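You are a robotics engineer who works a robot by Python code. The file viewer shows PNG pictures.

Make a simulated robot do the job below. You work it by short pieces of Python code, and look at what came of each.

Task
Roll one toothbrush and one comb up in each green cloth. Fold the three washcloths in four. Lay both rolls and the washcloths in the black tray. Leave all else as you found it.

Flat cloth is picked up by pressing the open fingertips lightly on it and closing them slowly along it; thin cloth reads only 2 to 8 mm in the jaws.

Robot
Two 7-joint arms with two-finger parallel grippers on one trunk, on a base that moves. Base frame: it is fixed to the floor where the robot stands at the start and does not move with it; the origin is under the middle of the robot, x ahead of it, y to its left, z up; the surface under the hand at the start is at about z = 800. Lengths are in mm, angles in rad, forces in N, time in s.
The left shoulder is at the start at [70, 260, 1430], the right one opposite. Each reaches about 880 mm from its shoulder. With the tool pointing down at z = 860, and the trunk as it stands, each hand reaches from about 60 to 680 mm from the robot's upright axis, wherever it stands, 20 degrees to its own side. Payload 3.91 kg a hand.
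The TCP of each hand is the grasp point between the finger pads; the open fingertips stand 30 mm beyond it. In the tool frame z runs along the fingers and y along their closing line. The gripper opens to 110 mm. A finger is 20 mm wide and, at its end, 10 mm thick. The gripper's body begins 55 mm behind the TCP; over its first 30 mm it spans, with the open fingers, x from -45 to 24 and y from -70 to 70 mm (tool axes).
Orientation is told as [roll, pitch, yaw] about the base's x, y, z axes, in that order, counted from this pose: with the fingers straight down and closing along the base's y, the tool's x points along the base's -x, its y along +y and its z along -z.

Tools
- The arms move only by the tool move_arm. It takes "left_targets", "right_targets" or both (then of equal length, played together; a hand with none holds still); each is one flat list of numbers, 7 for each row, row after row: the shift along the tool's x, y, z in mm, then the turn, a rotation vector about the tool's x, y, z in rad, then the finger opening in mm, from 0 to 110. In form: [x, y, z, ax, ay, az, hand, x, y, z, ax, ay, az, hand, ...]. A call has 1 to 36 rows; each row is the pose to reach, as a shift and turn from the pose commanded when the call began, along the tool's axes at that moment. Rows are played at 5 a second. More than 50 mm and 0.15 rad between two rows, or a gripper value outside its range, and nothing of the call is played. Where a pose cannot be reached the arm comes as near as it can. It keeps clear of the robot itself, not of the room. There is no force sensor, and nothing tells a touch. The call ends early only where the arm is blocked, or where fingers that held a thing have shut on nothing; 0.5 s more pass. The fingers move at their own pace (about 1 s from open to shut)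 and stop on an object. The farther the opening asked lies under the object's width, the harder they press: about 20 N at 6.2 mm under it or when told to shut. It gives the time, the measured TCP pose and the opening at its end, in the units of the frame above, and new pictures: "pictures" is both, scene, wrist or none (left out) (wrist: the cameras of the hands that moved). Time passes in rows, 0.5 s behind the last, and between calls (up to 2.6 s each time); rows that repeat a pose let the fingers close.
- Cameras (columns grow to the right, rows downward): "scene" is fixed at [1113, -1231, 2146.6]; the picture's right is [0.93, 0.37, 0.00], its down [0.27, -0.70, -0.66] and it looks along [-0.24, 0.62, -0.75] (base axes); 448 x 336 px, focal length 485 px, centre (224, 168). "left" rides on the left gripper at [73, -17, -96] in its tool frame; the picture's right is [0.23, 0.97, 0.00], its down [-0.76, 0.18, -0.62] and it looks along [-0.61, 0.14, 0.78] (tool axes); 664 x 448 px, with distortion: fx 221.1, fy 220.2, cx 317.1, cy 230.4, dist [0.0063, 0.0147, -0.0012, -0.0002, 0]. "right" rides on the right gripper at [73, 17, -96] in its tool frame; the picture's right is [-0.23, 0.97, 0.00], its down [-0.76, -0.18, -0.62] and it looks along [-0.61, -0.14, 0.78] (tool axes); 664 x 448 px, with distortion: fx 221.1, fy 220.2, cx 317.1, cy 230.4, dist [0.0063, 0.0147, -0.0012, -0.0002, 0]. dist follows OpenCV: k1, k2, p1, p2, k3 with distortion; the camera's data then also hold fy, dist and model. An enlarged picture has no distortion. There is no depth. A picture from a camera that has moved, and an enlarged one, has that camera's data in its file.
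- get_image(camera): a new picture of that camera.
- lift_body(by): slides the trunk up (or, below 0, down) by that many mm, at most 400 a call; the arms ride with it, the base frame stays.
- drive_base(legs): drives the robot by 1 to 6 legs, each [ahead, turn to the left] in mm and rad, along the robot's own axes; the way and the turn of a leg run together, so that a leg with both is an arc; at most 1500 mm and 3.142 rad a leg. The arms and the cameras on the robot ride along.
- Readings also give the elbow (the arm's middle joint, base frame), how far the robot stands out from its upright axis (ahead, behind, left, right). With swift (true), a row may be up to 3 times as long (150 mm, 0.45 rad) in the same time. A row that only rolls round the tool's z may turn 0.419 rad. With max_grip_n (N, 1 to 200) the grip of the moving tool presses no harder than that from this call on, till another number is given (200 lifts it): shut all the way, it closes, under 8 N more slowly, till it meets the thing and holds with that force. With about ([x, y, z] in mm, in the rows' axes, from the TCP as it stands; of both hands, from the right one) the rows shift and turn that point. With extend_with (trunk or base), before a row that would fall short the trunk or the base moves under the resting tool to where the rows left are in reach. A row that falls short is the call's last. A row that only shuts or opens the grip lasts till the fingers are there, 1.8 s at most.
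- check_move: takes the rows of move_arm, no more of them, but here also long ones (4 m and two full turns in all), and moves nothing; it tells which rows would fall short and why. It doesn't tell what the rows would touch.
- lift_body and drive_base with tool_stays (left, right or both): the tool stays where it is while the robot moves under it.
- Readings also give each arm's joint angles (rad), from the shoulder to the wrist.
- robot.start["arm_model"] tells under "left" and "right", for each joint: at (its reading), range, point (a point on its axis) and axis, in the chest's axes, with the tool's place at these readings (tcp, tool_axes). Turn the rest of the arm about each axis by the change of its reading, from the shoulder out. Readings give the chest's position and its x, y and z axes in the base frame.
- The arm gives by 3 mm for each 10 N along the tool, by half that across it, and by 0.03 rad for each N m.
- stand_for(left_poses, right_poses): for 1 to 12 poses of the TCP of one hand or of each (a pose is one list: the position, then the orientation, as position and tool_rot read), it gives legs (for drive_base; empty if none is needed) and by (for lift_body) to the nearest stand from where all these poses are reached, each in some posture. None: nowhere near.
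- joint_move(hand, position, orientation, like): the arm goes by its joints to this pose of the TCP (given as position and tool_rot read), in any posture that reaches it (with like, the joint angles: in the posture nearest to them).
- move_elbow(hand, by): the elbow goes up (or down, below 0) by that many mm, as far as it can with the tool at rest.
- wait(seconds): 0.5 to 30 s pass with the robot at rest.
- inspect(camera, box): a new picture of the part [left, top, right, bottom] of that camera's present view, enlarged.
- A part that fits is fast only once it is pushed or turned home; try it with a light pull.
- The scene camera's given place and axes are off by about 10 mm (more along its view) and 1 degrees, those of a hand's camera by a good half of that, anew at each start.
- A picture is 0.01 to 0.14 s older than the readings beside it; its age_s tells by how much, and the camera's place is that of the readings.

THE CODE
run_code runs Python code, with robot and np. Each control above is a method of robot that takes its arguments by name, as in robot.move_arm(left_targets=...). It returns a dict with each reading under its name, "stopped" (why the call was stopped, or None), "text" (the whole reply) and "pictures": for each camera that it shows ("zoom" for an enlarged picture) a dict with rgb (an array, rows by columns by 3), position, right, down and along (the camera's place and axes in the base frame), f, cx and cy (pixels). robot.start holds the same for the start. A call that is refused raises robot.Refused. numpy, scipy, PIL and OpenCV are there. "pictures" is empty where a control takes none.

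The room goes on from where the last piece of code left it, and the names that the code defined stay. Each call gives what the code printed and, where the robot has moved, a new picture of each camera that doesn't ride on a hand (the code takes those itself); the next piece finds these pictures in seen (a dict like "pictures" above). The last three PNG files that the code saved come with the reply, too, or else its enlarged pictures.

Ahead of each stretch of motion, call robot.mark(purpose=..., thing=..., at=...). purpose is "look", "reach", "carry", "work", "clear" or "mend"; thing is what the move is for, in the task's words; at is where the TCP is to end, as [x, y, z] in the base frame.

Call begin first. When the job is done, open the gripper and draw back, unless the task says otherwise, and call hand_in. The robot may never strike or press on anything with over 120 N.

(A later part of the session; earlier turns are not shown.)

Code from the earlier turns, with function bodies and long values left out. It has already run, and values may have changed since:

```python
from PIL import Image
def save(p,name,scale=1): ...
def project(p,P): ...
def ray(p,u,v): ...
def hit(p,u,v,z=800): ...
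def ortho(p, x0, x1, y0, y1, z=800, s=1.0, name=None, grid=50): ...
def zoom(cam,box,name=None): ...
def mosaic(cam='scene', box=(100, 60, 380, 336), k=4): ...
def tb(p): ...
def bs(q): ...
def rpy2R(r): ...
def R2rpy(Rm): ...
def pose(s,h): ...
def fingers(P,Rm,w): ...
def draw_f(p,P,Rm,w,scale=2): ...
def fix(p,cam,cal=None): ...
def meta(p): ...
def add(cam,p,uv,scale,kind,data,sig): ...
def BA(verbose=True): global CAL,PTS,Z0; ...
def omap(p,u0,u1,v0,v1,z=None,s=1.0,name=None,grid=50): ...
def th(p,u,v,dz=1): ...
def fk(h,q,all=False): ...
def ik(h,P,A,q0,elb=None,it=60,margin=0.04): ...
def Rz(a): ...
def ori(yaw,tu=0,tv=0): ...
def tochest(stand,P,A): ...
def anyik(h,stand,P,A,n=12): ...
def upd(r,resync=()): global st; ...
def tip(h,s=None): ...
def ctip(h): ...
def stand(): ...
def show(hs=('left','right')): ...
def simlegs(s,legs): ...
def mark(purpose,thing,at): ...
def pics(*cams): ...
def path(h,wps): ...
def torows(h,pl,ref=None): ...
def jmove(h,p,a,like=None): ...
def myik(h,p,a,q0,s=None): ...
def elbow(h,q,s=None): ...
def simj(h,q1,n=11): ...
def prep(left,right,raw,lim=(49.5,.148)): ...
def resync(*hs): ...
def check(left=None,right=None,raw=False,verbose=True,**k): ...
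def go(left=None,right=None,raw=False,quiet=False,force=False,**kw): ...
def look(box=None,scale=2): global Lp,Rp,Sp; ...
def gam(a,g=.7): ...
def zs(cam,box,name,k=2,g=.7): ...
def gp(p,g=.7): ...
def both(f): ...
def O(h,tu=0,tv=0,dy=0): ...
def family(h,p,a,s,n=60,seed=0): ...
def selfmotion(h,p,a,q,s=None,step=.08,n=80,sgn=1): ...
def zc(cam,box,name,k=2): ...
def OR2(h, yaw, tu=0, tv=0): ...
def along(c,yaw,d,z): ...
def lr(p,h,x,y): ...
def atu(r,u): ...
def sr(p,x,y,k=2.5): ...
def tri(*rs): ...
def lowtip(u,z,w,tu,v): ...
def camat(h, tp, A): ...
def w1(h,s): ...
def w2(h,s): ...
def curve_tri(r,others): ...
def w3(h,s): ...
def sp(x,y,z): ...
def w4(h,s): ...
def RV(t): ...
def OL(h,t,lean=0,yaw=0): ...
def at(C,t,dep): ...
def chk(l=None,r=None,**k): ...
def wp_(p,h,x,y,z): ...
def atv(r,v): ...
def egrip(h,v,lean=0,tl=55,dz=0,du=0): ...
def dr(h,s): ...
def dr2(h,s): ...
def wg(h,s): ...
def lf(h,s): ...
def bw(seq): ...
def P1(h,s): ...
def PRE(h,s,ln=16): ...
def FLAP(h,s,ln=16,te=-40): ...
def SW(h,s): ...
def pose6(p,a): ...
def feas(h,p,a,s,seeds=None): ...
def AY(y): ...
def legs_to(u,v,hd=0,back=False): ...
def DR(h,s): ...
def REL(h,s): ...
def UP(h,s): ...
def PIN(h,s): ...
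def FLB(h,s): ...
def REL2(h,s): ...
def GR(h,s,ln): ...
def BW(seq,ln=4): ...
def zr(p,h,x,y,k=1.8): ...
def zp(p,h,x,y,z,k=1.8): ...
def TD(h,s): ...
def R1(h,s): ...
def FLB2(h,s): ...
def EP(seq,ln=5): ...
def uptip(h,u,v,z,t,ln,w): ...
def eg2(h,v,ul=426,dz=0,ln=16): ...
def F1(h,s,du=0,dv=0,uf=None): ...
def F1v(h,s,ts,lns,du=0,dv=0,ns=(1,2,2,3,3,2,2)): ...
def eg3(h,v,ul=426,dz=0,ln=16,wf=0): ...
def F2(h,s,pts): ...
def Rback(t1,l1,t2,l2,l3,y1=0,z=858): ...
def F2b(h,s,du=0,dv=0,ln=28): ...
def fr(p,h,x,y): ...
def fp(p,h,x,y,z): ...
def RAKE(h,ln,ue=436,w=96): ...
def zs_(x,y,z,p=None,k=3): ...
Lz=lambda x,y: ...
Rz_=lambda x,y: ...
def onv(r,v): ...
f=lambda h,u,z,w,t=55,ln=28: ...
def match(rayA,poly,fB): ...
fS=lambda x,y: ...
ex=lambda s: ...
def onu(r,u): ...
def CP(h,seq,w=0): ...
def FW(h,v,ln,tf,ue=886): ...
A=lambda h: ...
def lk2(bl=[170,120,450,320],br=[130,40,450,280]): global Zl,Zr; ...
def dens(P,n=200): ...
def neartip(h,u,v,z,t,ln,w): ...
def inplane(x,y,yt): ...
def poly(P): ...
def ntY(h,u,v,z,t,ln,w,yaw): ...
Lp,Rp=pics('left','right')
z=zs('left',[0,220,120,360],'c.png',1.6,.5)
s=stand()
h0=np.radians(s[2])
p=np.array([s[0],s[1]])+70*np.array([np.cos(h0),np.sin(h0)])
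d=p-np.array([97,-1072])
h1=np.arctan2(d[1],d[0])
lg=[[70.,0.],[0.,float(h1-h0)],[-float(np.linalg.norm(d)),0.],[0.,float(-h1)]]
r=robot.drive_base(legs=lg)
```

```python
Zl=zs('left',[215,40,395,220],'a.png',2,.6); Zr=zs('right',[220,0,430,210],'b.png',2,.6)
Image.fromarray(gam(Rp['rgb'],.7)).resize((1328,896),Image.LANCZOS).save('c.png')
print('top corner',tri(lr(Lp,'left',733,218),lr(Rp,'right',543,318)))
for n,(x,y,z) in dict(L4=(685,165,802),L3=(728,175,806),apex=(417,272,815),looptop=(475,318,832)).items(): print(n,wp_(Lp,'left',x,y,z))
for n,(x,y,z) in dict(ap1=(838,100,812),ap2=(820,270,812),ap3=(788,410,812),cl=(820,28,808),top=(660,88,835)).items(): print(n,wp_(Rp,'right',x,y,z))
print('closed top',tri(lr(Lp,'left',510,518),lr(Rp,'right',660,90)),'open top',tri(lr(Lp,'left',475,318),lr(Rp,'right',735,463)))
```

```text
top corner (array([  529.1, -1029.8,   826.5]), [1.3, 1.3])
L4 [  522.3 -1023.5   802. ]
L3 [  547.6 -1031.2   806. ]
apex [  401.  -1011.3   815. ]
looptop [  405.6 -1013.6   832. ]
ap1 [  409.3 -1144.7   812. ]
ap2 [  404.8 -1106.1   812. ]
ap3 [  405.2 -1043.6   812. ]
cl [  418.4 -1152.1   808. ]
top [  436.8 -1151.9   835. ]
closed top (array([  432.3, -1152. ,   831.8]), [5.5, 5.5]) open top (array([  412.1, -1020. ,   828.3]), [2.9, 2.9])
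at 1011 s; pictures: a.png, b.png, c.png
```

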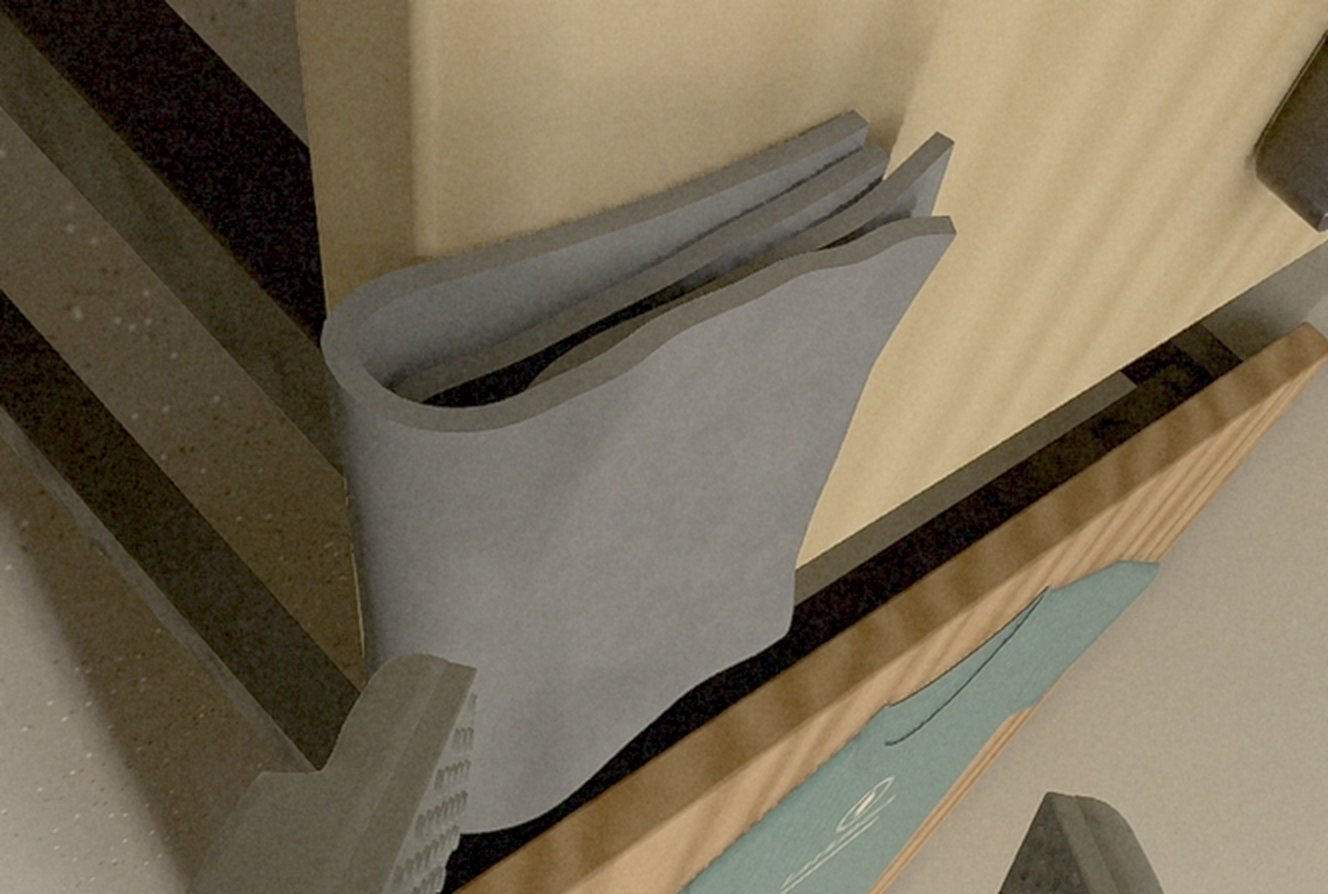

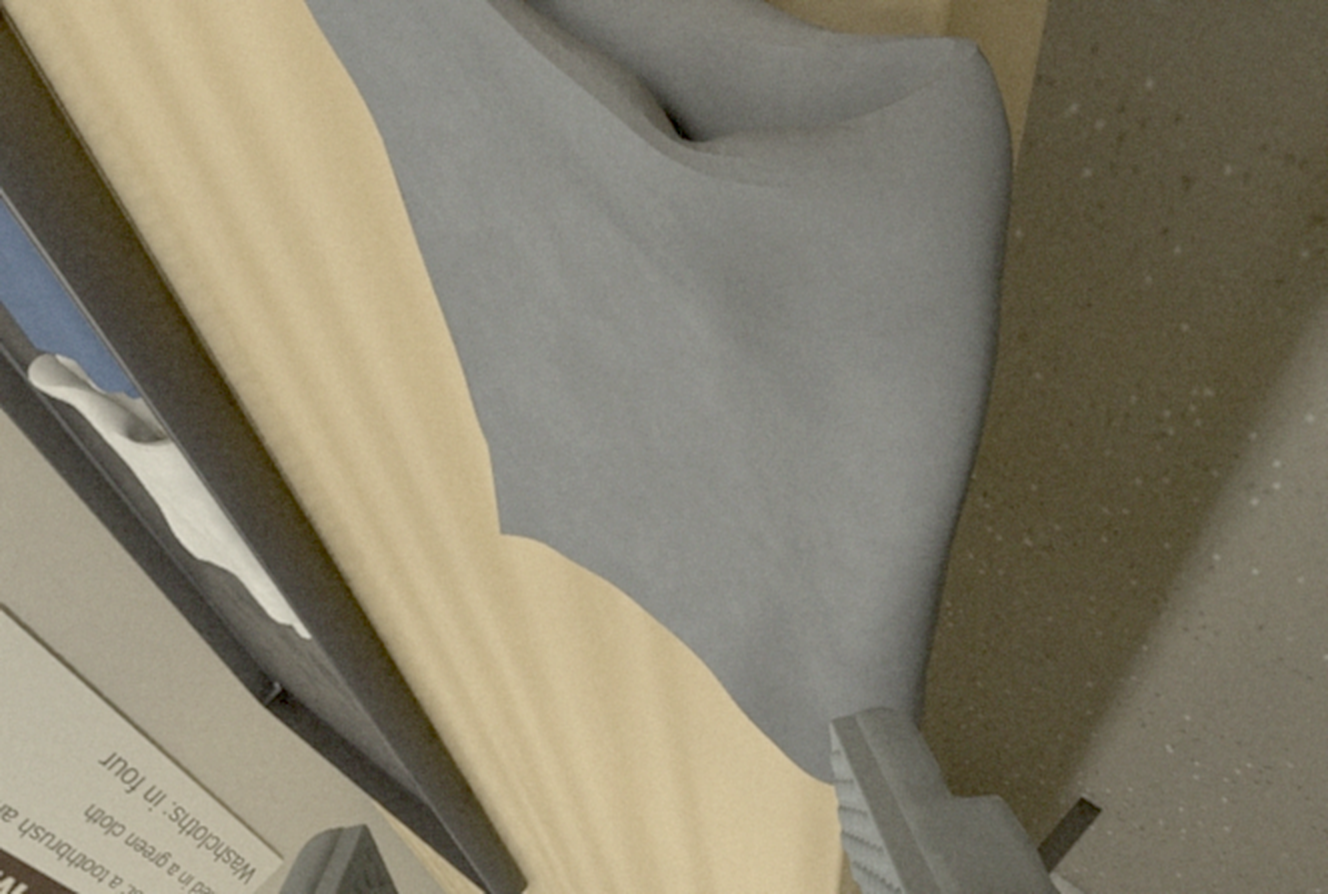

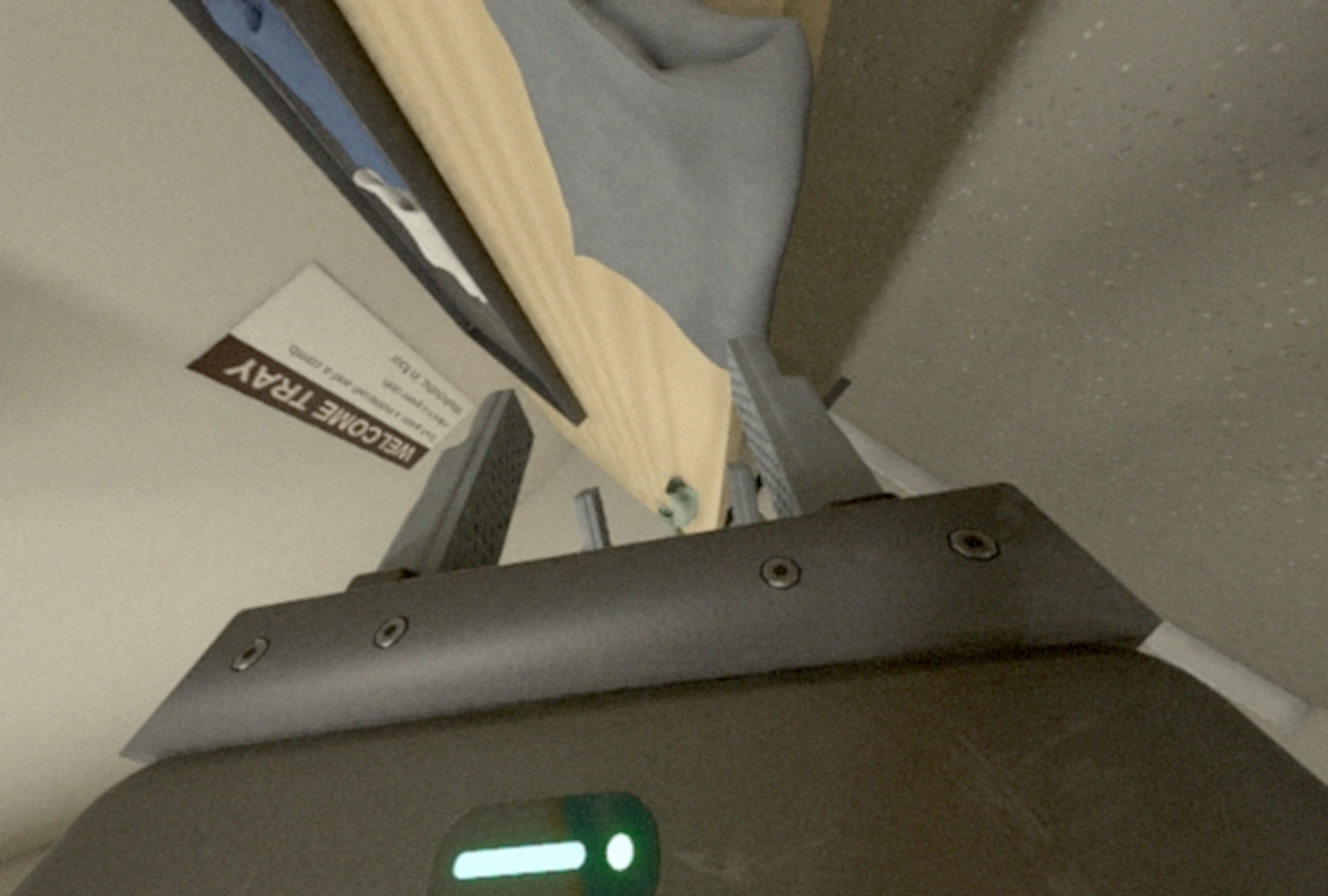

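```python
VG={'left':-1048,'right':-1128}; ln=27
mark('reach','grey washcloth',(405,-1088,822))
def ap(h,s): return [uptip(h,425,VG[h],852,55,ln,74)+(4,),uptip(h,459,VG[h],836,55,ln,74)+(3,),uptip(h,459,VG[h],822,55,ln,74)+(2,)]
def gr(h,s): return [uptip(h,459,VG[h],813.5,55,ln,72)+(1,),uptip(h,433,VG[h],813.5,55,ln,62)+(4,),((421,VG[h],802),OL(h,55,ln),32,3),((427,VG[h],809),OL(h,55,ln),16,3),((427,VG[h],809.5),OL(h,55,ln),0,3)]
def lf(h,s): return [((432,VG[h],845),OL(h,58,ln),0,3),((470,VG[h],905),OL(h,62,ln),0,3),((520,VG[h],950),OL(h,65,ln),0,3)]
print(chk(*both(lambda h,s:ap(h,s)+gr(h,s)+lf(h,s))))
go(*both(ap))
Zl=zs('left',[200,100,480,290],'a.png',1.8,.6); Zr=zs('right',[160,80,440,270],'b.png',1.8,.6)
```

```text
(True, '32 rows: every row is in reach')
left tip [  438.7 -1047.8   794.2] err [ 0.9  0.2 -0.1] rot err [0. 0. 0.] w 72.3 q [ 0.3   0.42 -1.84  1.76  0.99 -0.57 -0.86] elb [ 250. -682. 1002.]
right tip [  437.7 -1128.1   794.5] err [-0.1 -0.1  0.2] rot err [-0.1  0.1  0.3] w 72.5 q [ 0.26  0.51 -1.82  1.81  1.04 -0.53 -0.87] elb [  262. -1489.  1010.]
t 1014.3 stand [   96.1 -1076.1     2.3  1345.6]
wall s 4.1
at 1014 s; pictures: scene, a.png, b.png
```

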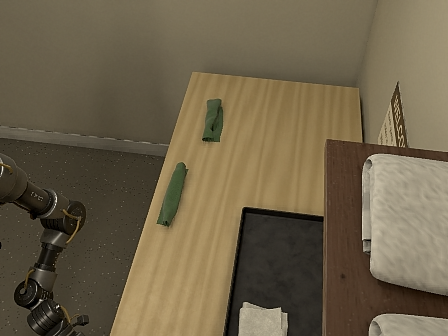

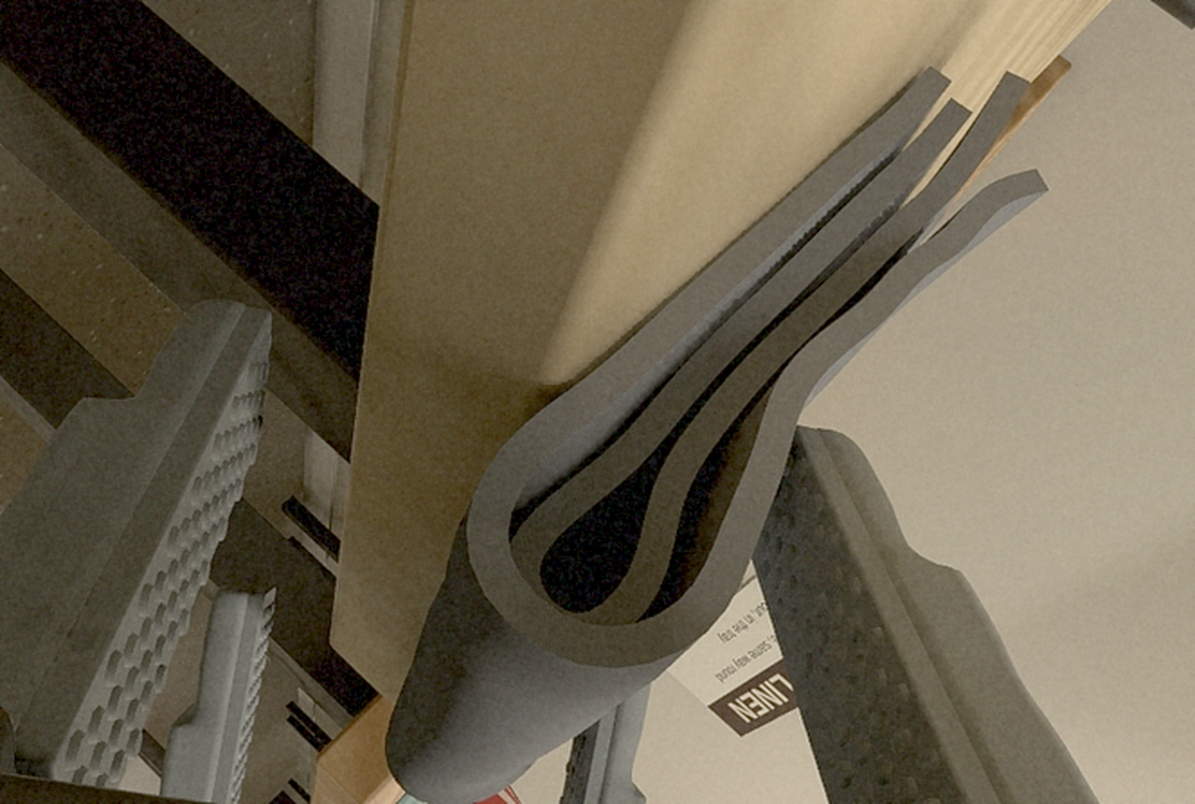

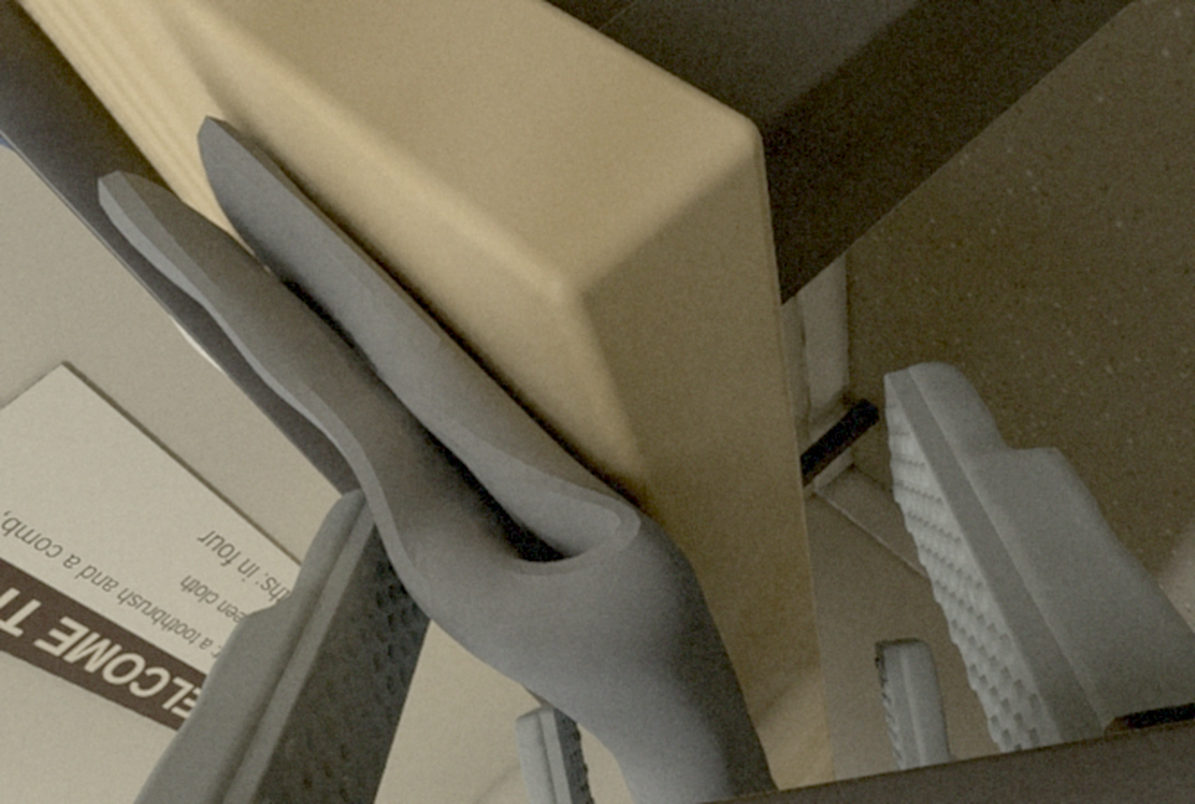

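```python
go(*both(gr),max_grip_n=10)
Zl=zs('left',[200,100,480,290],'a.png',1.8,.6); Zr=zs('right',[160,80,440,270],'b.png',1.8,.6)
```

```text
left tip [  425.8 -1047.6   809.2] err [-1.2  0.4 -0.3] rot err [ 0.1  0.1 -0.1] w 17.4 q [ 0.29  0.43 -1.86  1.83  1.04 -0.59 -0.94] elb [ 245. -679. 1002.]
right tip [  425.5 -1127.5   810.3] err [-1.5  0.5  0.8] rot err [0.1 0.3 0.3] w 19.0 q [ 0.24  0.52 -1.83  1.88  1.09 -0.55 -0.94] elb [  256. -1493.  1011.]
t 1018.3 stand [   94.8 -1076.1     2.3  1345.8]
wall s 12.0
at 1018 s; pictures: scene, a.png, b.png
```

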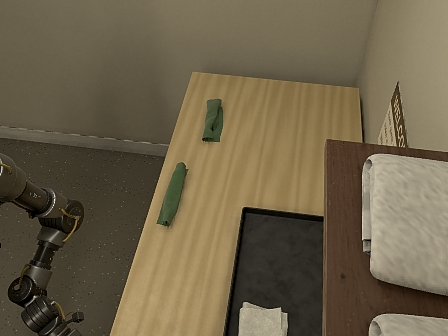

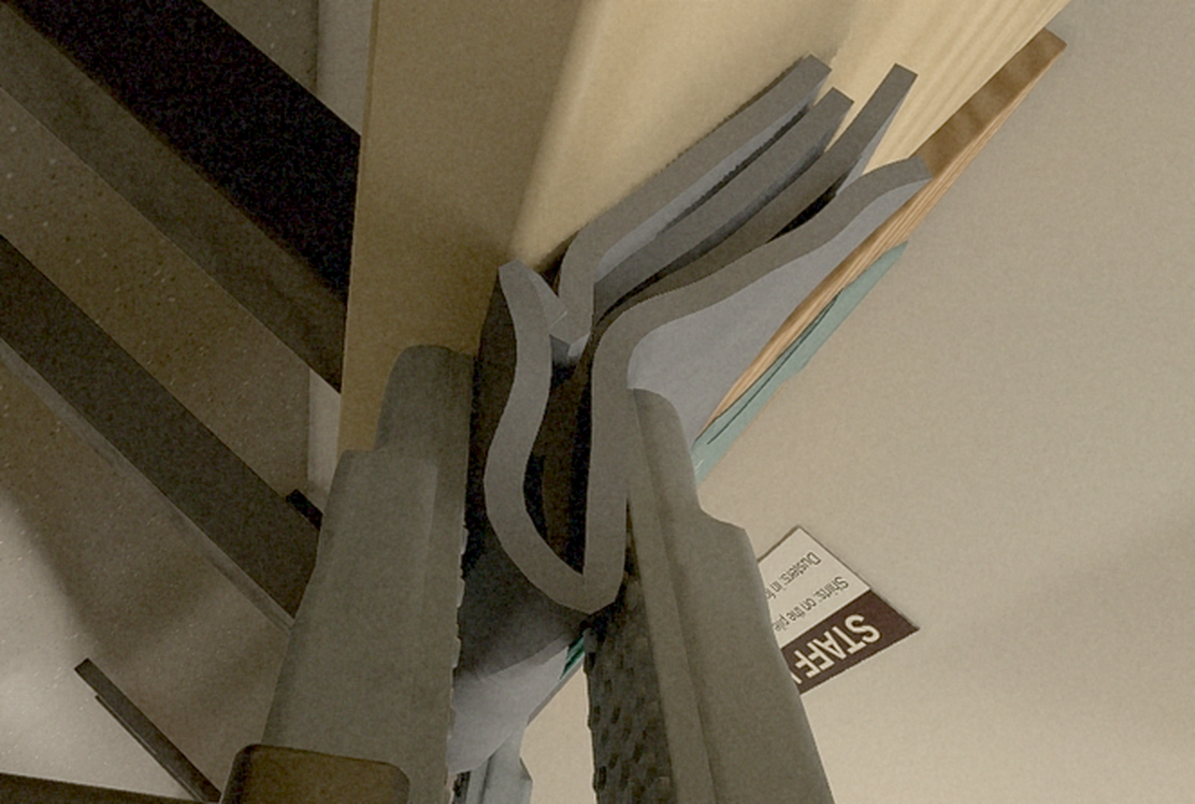

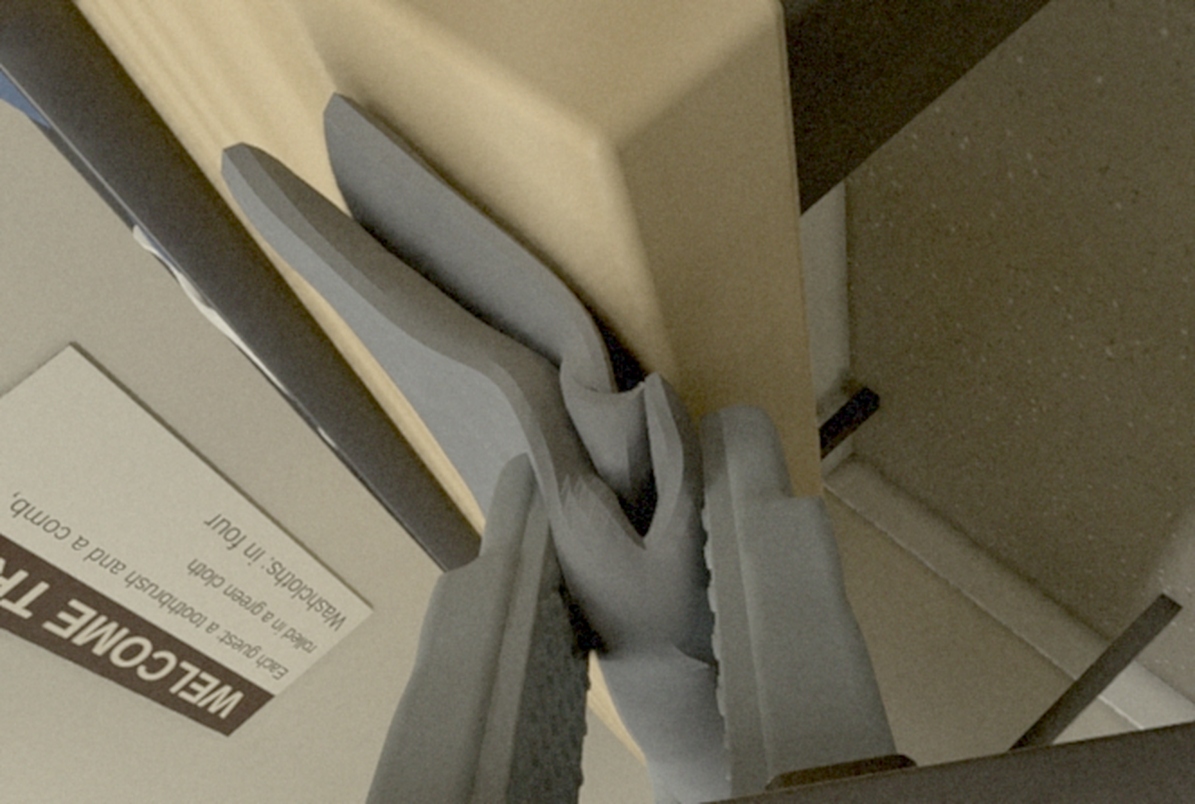

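```python
mark('mend','grey washcloth',(405,-1088,822))
go(*both(lambda h,s:[uptip(h,432,VG[h],813.5,55,ln,26)+(2,),uptip(h,432,VG[h],813.5,55,ln,40)+(3,)]))
Zl=zs('left',[200,100,480,290],'a.png',1.8,.6); Zr=zs('right',[160,80,440,270],'b.png',1.8,.6)
```

```text
left tip [  421.9 -1047.6   799.4] err [ 1.4  0.4 -0.4] rot err [-0.1  0.1 -0. ] w 40.0 q [ 0.28  0.43 -1.86  1.79  1.03 -0.56 -0.91] elb [ 240. -681. 1000.]
right tip [  420.7 -1127.8   799.9] err [0.1 0.2 0.2] rot err [-0.1 -0.1  0.2] w 40.3 q [ 0.22  0.51 -1.83  1.84  1.1  -0.52 -0.93] elb [  251. -1490.  1008.]
t 1019.7 stand [   96.  -1076.      2.3  1345.9]
wall s 4.1
at 1020 s; pictures: scene, a.png, b.png
```

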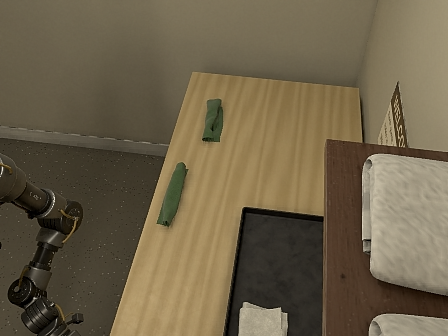

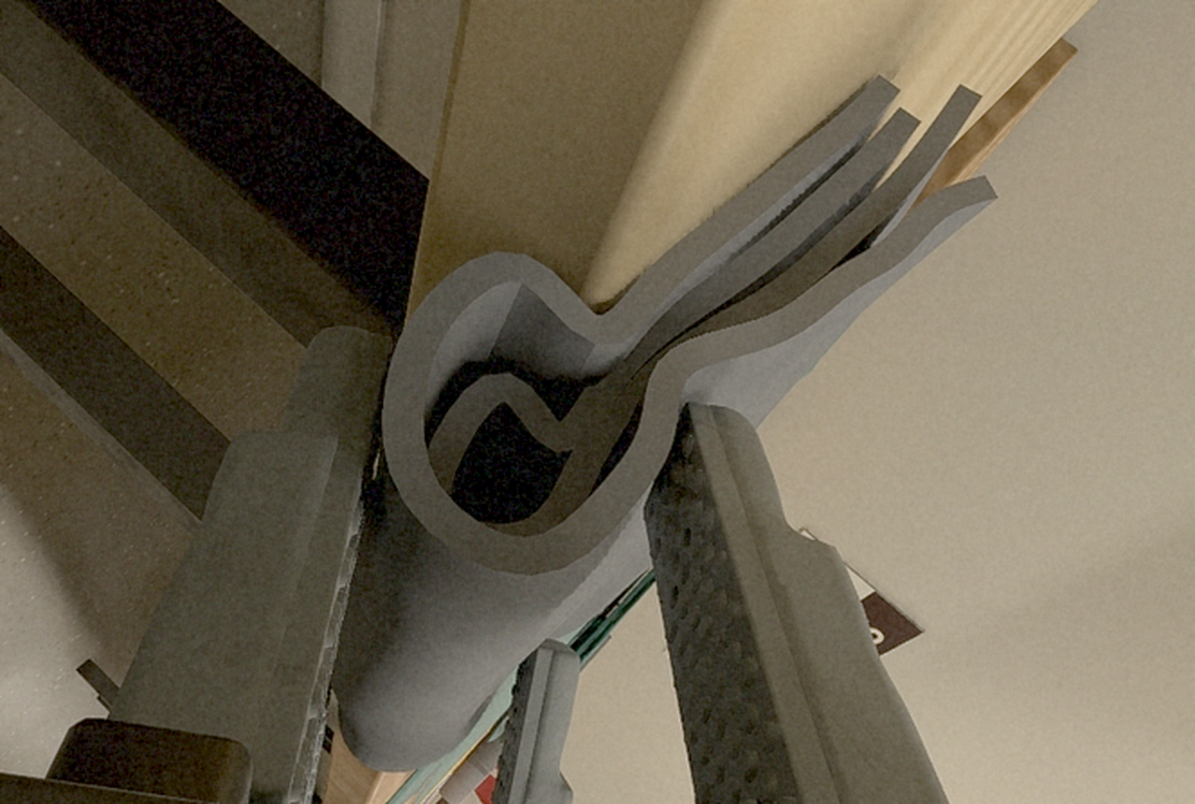

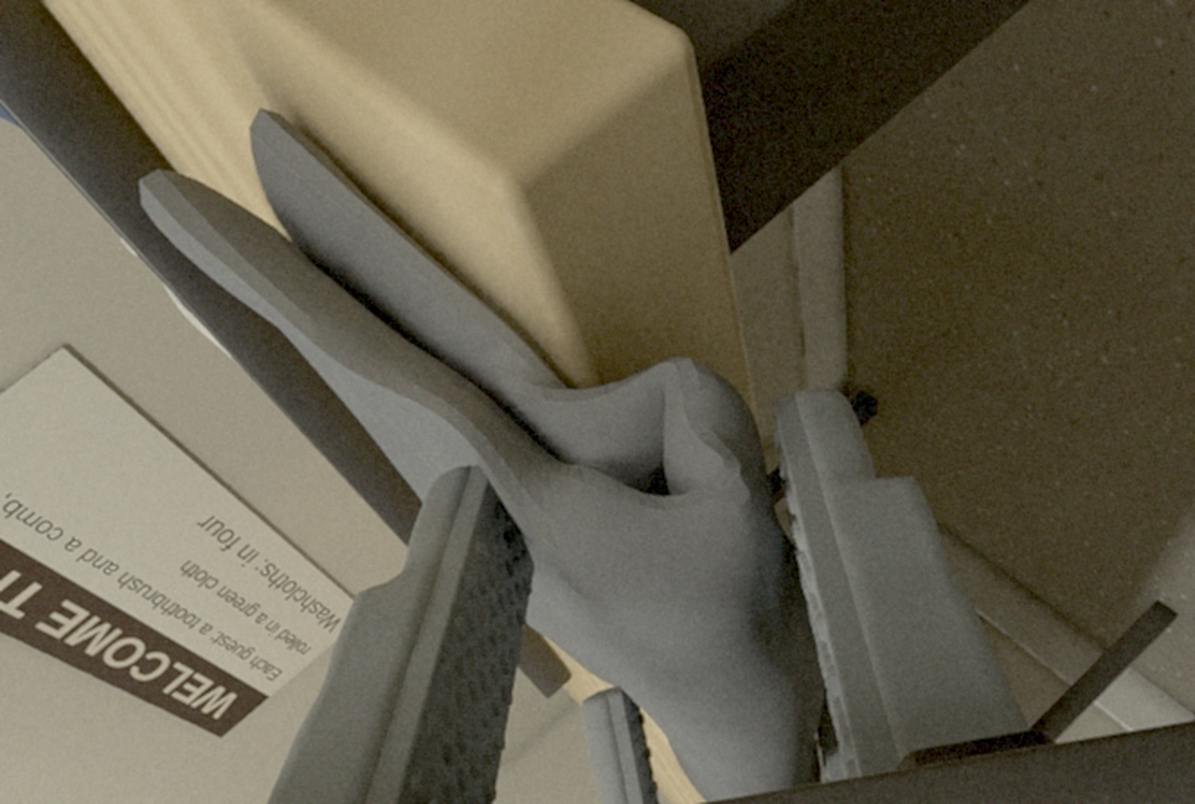

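```python
for t,l2 in ((72,32),(68,30),(64,28),(60,27)):
    def g2(h,s): return [uptip(h,455,VG[h],813.5,55,ln,66)+(4,),uptip(h,450,VG[h],830,57,ln,68)+(2,),((415,VG[h],810),OL(h,t,l2),62,3),((422,VG[h],809),OL(h,t,l2),30,4),((423.5,VG[h],809),OL(h,t,l2),0,5),((432,VG[h],845),OL(h,t,l2),0,3),((480,VG[h],900),OL(h,t,l2),0,3),((540,VG[h],940),OL(h,t,l2),0,3)]
    print(t,l2,chk(*both(g2)))
```

```text
72 32 (True, '27 rows: every row is in reach')
68 30 (True, '27 rows: every row is in reach')
64 28 (True, '27 rows: every row is in reach')
60 27 (True, '27 rows: every row is in reach')
at 1020 s; pictures: scene
```

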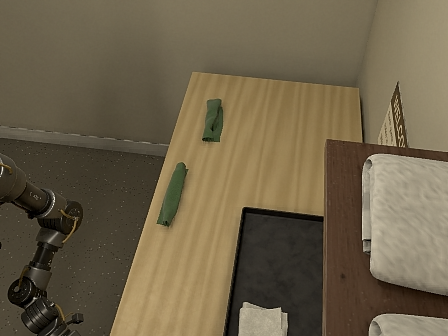

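```python
for t,l2 in ((80,36),(77,34),(74,32),(72,32)):
    def g2(h,s): return [uptip(h,449,VG[h],813.5,55,ln,66)+(4,),uptip(h,446,VG[h],830,58,ln+1,70)+(2,),((421,VG[h],809),OL(h,t,l2),62,4)]
    def g3(h,s): return [((422,VG[h],809),OL(h,t,l2),30,4),((423,VG[h],809),OL(h,t,l2),0,5),((432,VG[h],845),OL(h,t,l2),0,3),((480,VG[h],900),OL(h,t-3,l2),0,3),((540,VG[h],940),OL(h,t-5,l2),0,3)]
    ok=chk(*both(lambda h,s:g2(h,s)+g3(h,s))); print(t,l2,ok)
    if ok[0]: break
go(*both(g2))
Zl=zs('left',[200,100,480,290],'a.png',1.8,.6); Zr=zs('right',[160,80,440,270],'b.png',1.8,.6)
```

```text
80 36 (True, '28 rows: every row is in reach')
left tip [  422.5 -1047.9   808.4] err [ 1.5  0.1 -0.6] rot err [ 0.1 -0.  -0.1] w 62.4 q [ 0.24  0.39 -1.93  1.48  1.16 -0.02 -0.94] elb [ 226. -692.  993.]
right tip [  420.9 -1127.4   809.1] err [-0.1  0.6  0.1] rot err [-0.1 -0.   0.1] w 61.9 q [ 0.18  0.47 -1.89  1.52  1.22  0.01 -0.94] elb [  237. -1476.  1000.]
t 1022.3 stand [   96.3 -1076.      2.3  1346.1]
wall s 5.9
at 1022 s; pictures: scene, a.png, b.png
```

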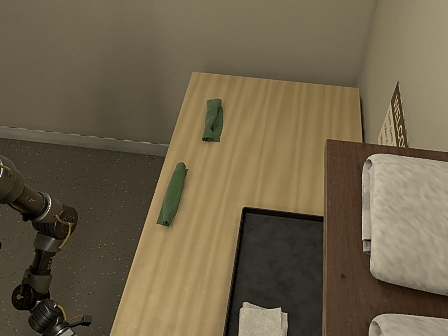

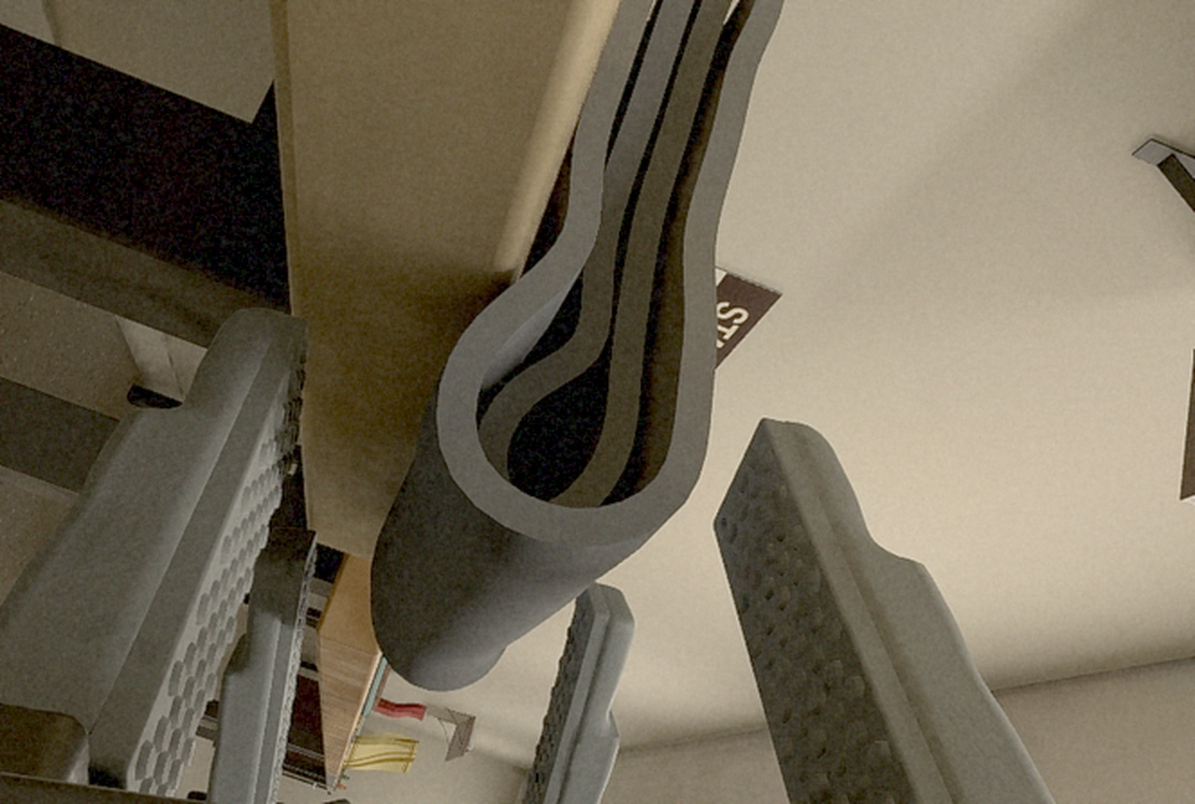

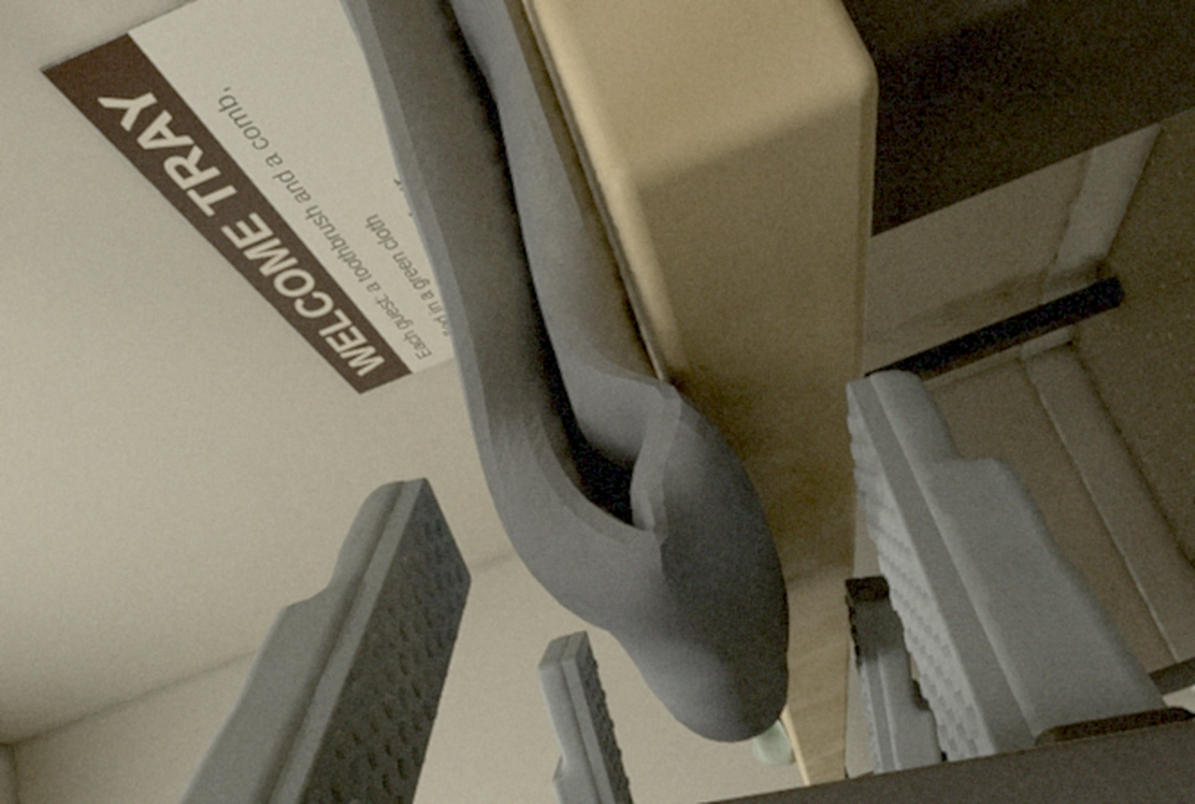

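```python
VG={'left':-1054,'right':-1128}; t,l2=80,36
UG={'left':422,'right':423.5}
mark('carry','grey washcloth',(410,-1090,850))
go(*both(lambda h,s:[((UG[h],VG[h],812),OL(h,t,l2),36,3),((UG[h],VG[h],812),OL(h,t,l2),16,3),((UG[h],VG[h],812),OL(h,t,l2),0,3)]),max_grip_n=10)
Zl=zs('left',[200,40,480,290],'a.png',1.8,.6); Zr=zs('right',[160,20,440,270],'b.png',1.8,.6)
```

```text
left tip [  424.1 -1054.    811.8] err [ 2.1 -0.  -0.2] rot err [ 0.1  0.  -0.1] w 11.7 q [ 0.26  0.38 -1.95  1.49  1.17 -0.05 -0.94] elb [ 233. -696.  993.]
right tip [  423.7 -1127.8   812. ] err [ 0.2  0.2 -0. ] rot err [-0.1 -0.   0.1] w 16.1 q [ 0.19  0.48 -1.89  1.54  1.21  0.   -0.94] elb [  240. -1478.  1000.]
t 1026.0 stand [   96.1 -1076.1     2.3  1345.4]
wall s 9.6
at 1026 s; pictures: scene, a.png, b.png
```

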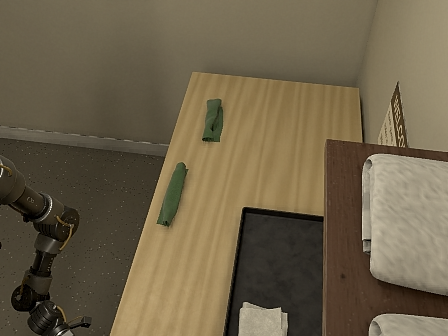

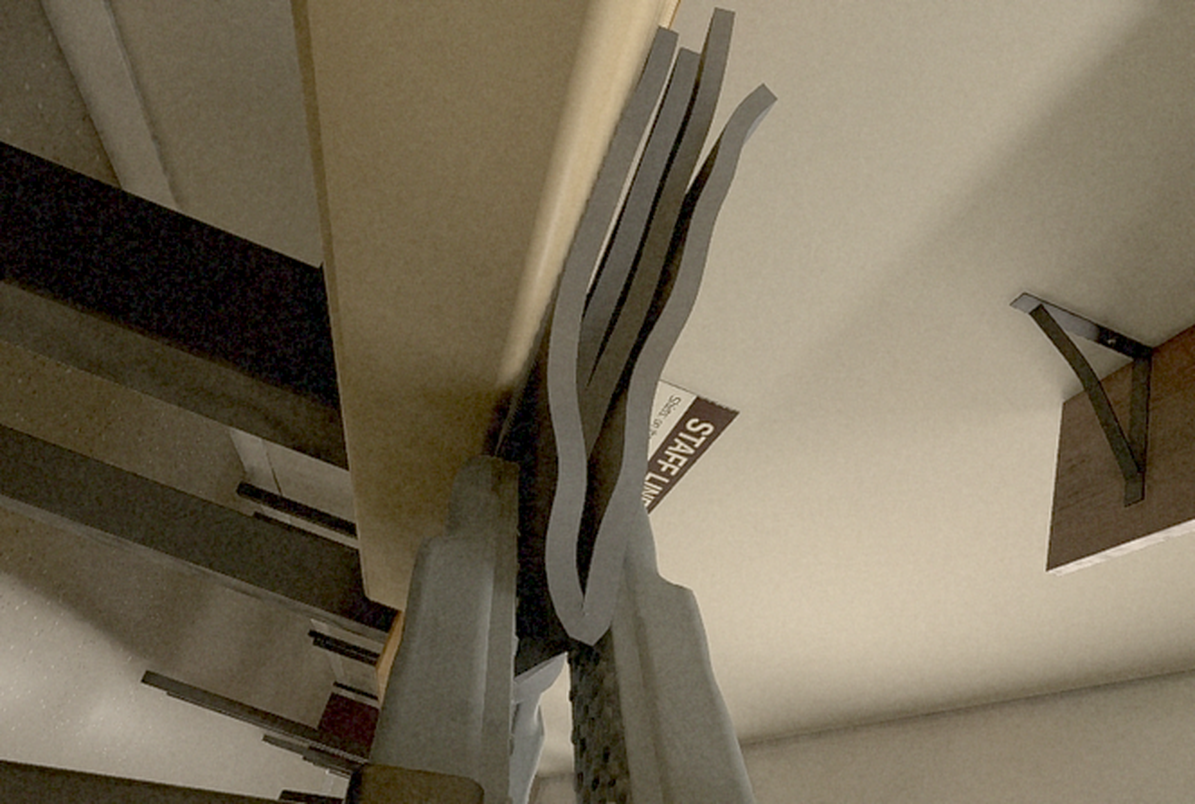

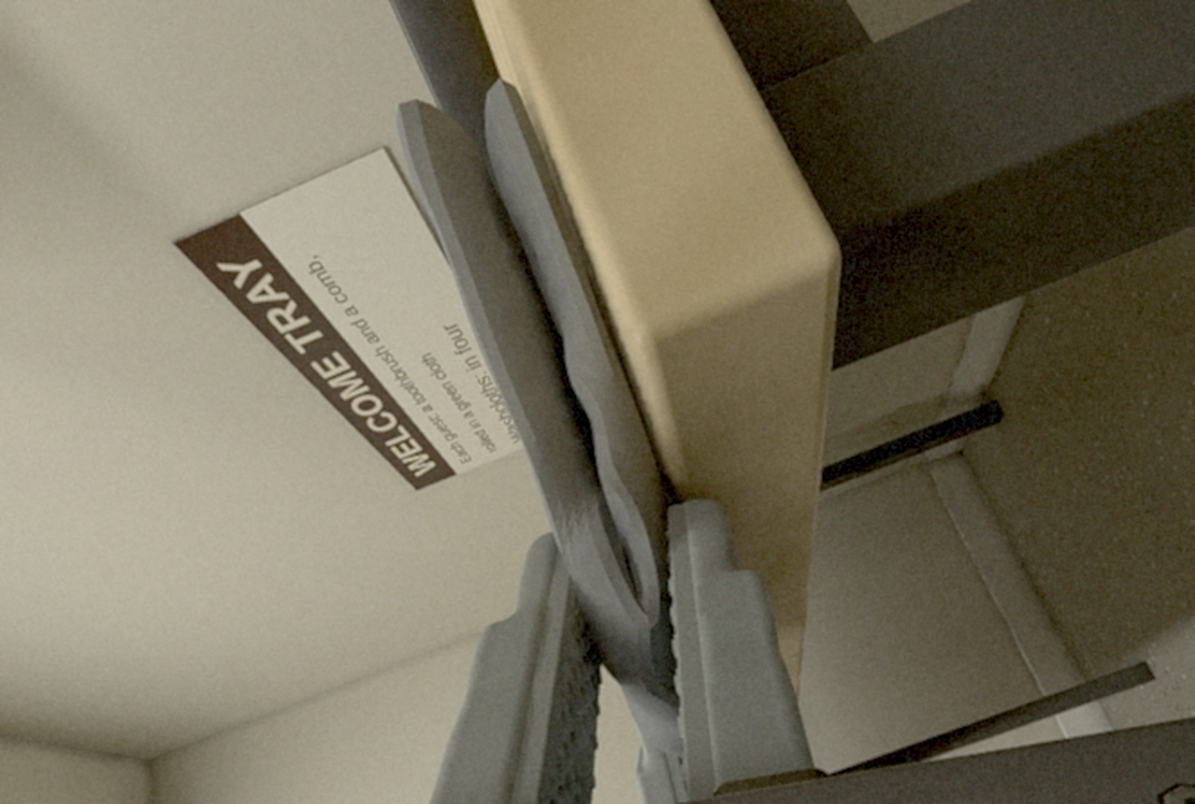

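```python
mark('carry','grey washcloth',(460,-1090,960))
for t2,l3 in ((76,36),(72,36),(68,36)):
    f_=lambda h,s:[((UG[h]-2,VG[h],850),OL(h,80,36),0,3),((UG[h]+8,VG[h]+3,905),OL(h,t2+1,l3),0,4),((UG[h]+50,VG[h]+12,950),OL(h,t2,l3),0,4)]
    ok=chk(*both(f_)); print(t2,ok)
    if ok[0]: break
go(*both(f_))
Zl=zs('left',[130,40,450,290],'a.png',1.8,.6); Zr=zs('right',[200,20,520,270],'b.png',1.8,.6)
```

```text
76 (True, '11 rows: every row is in reach')
left tip [  473.5 -1041.7   950.1] err [1.5 0.3 0.1] rot err [ 0.  -0.2 -0.1] w 11.7 q [ 0.47  0.53 -1.94  2.1   1.13 -0.39 -1.2 ] elb [ 293. -640. 1037.]
right tip [  474.2 -1115.8   949.9] err [ 0.7  0.2 -0.1] rot err [-0.2 -0.   0. ] w 15.9 q [ 0.37  0.6  -1.86  2.14  1.15 -0.35 -1.25] elb [  296. -1517.  1035.]
t 1028.8 stand [   96.1 -1076.      2.3  1345.2]
wall s 9.3
at 1030 s; pictures: scene, a.png, b.png
```

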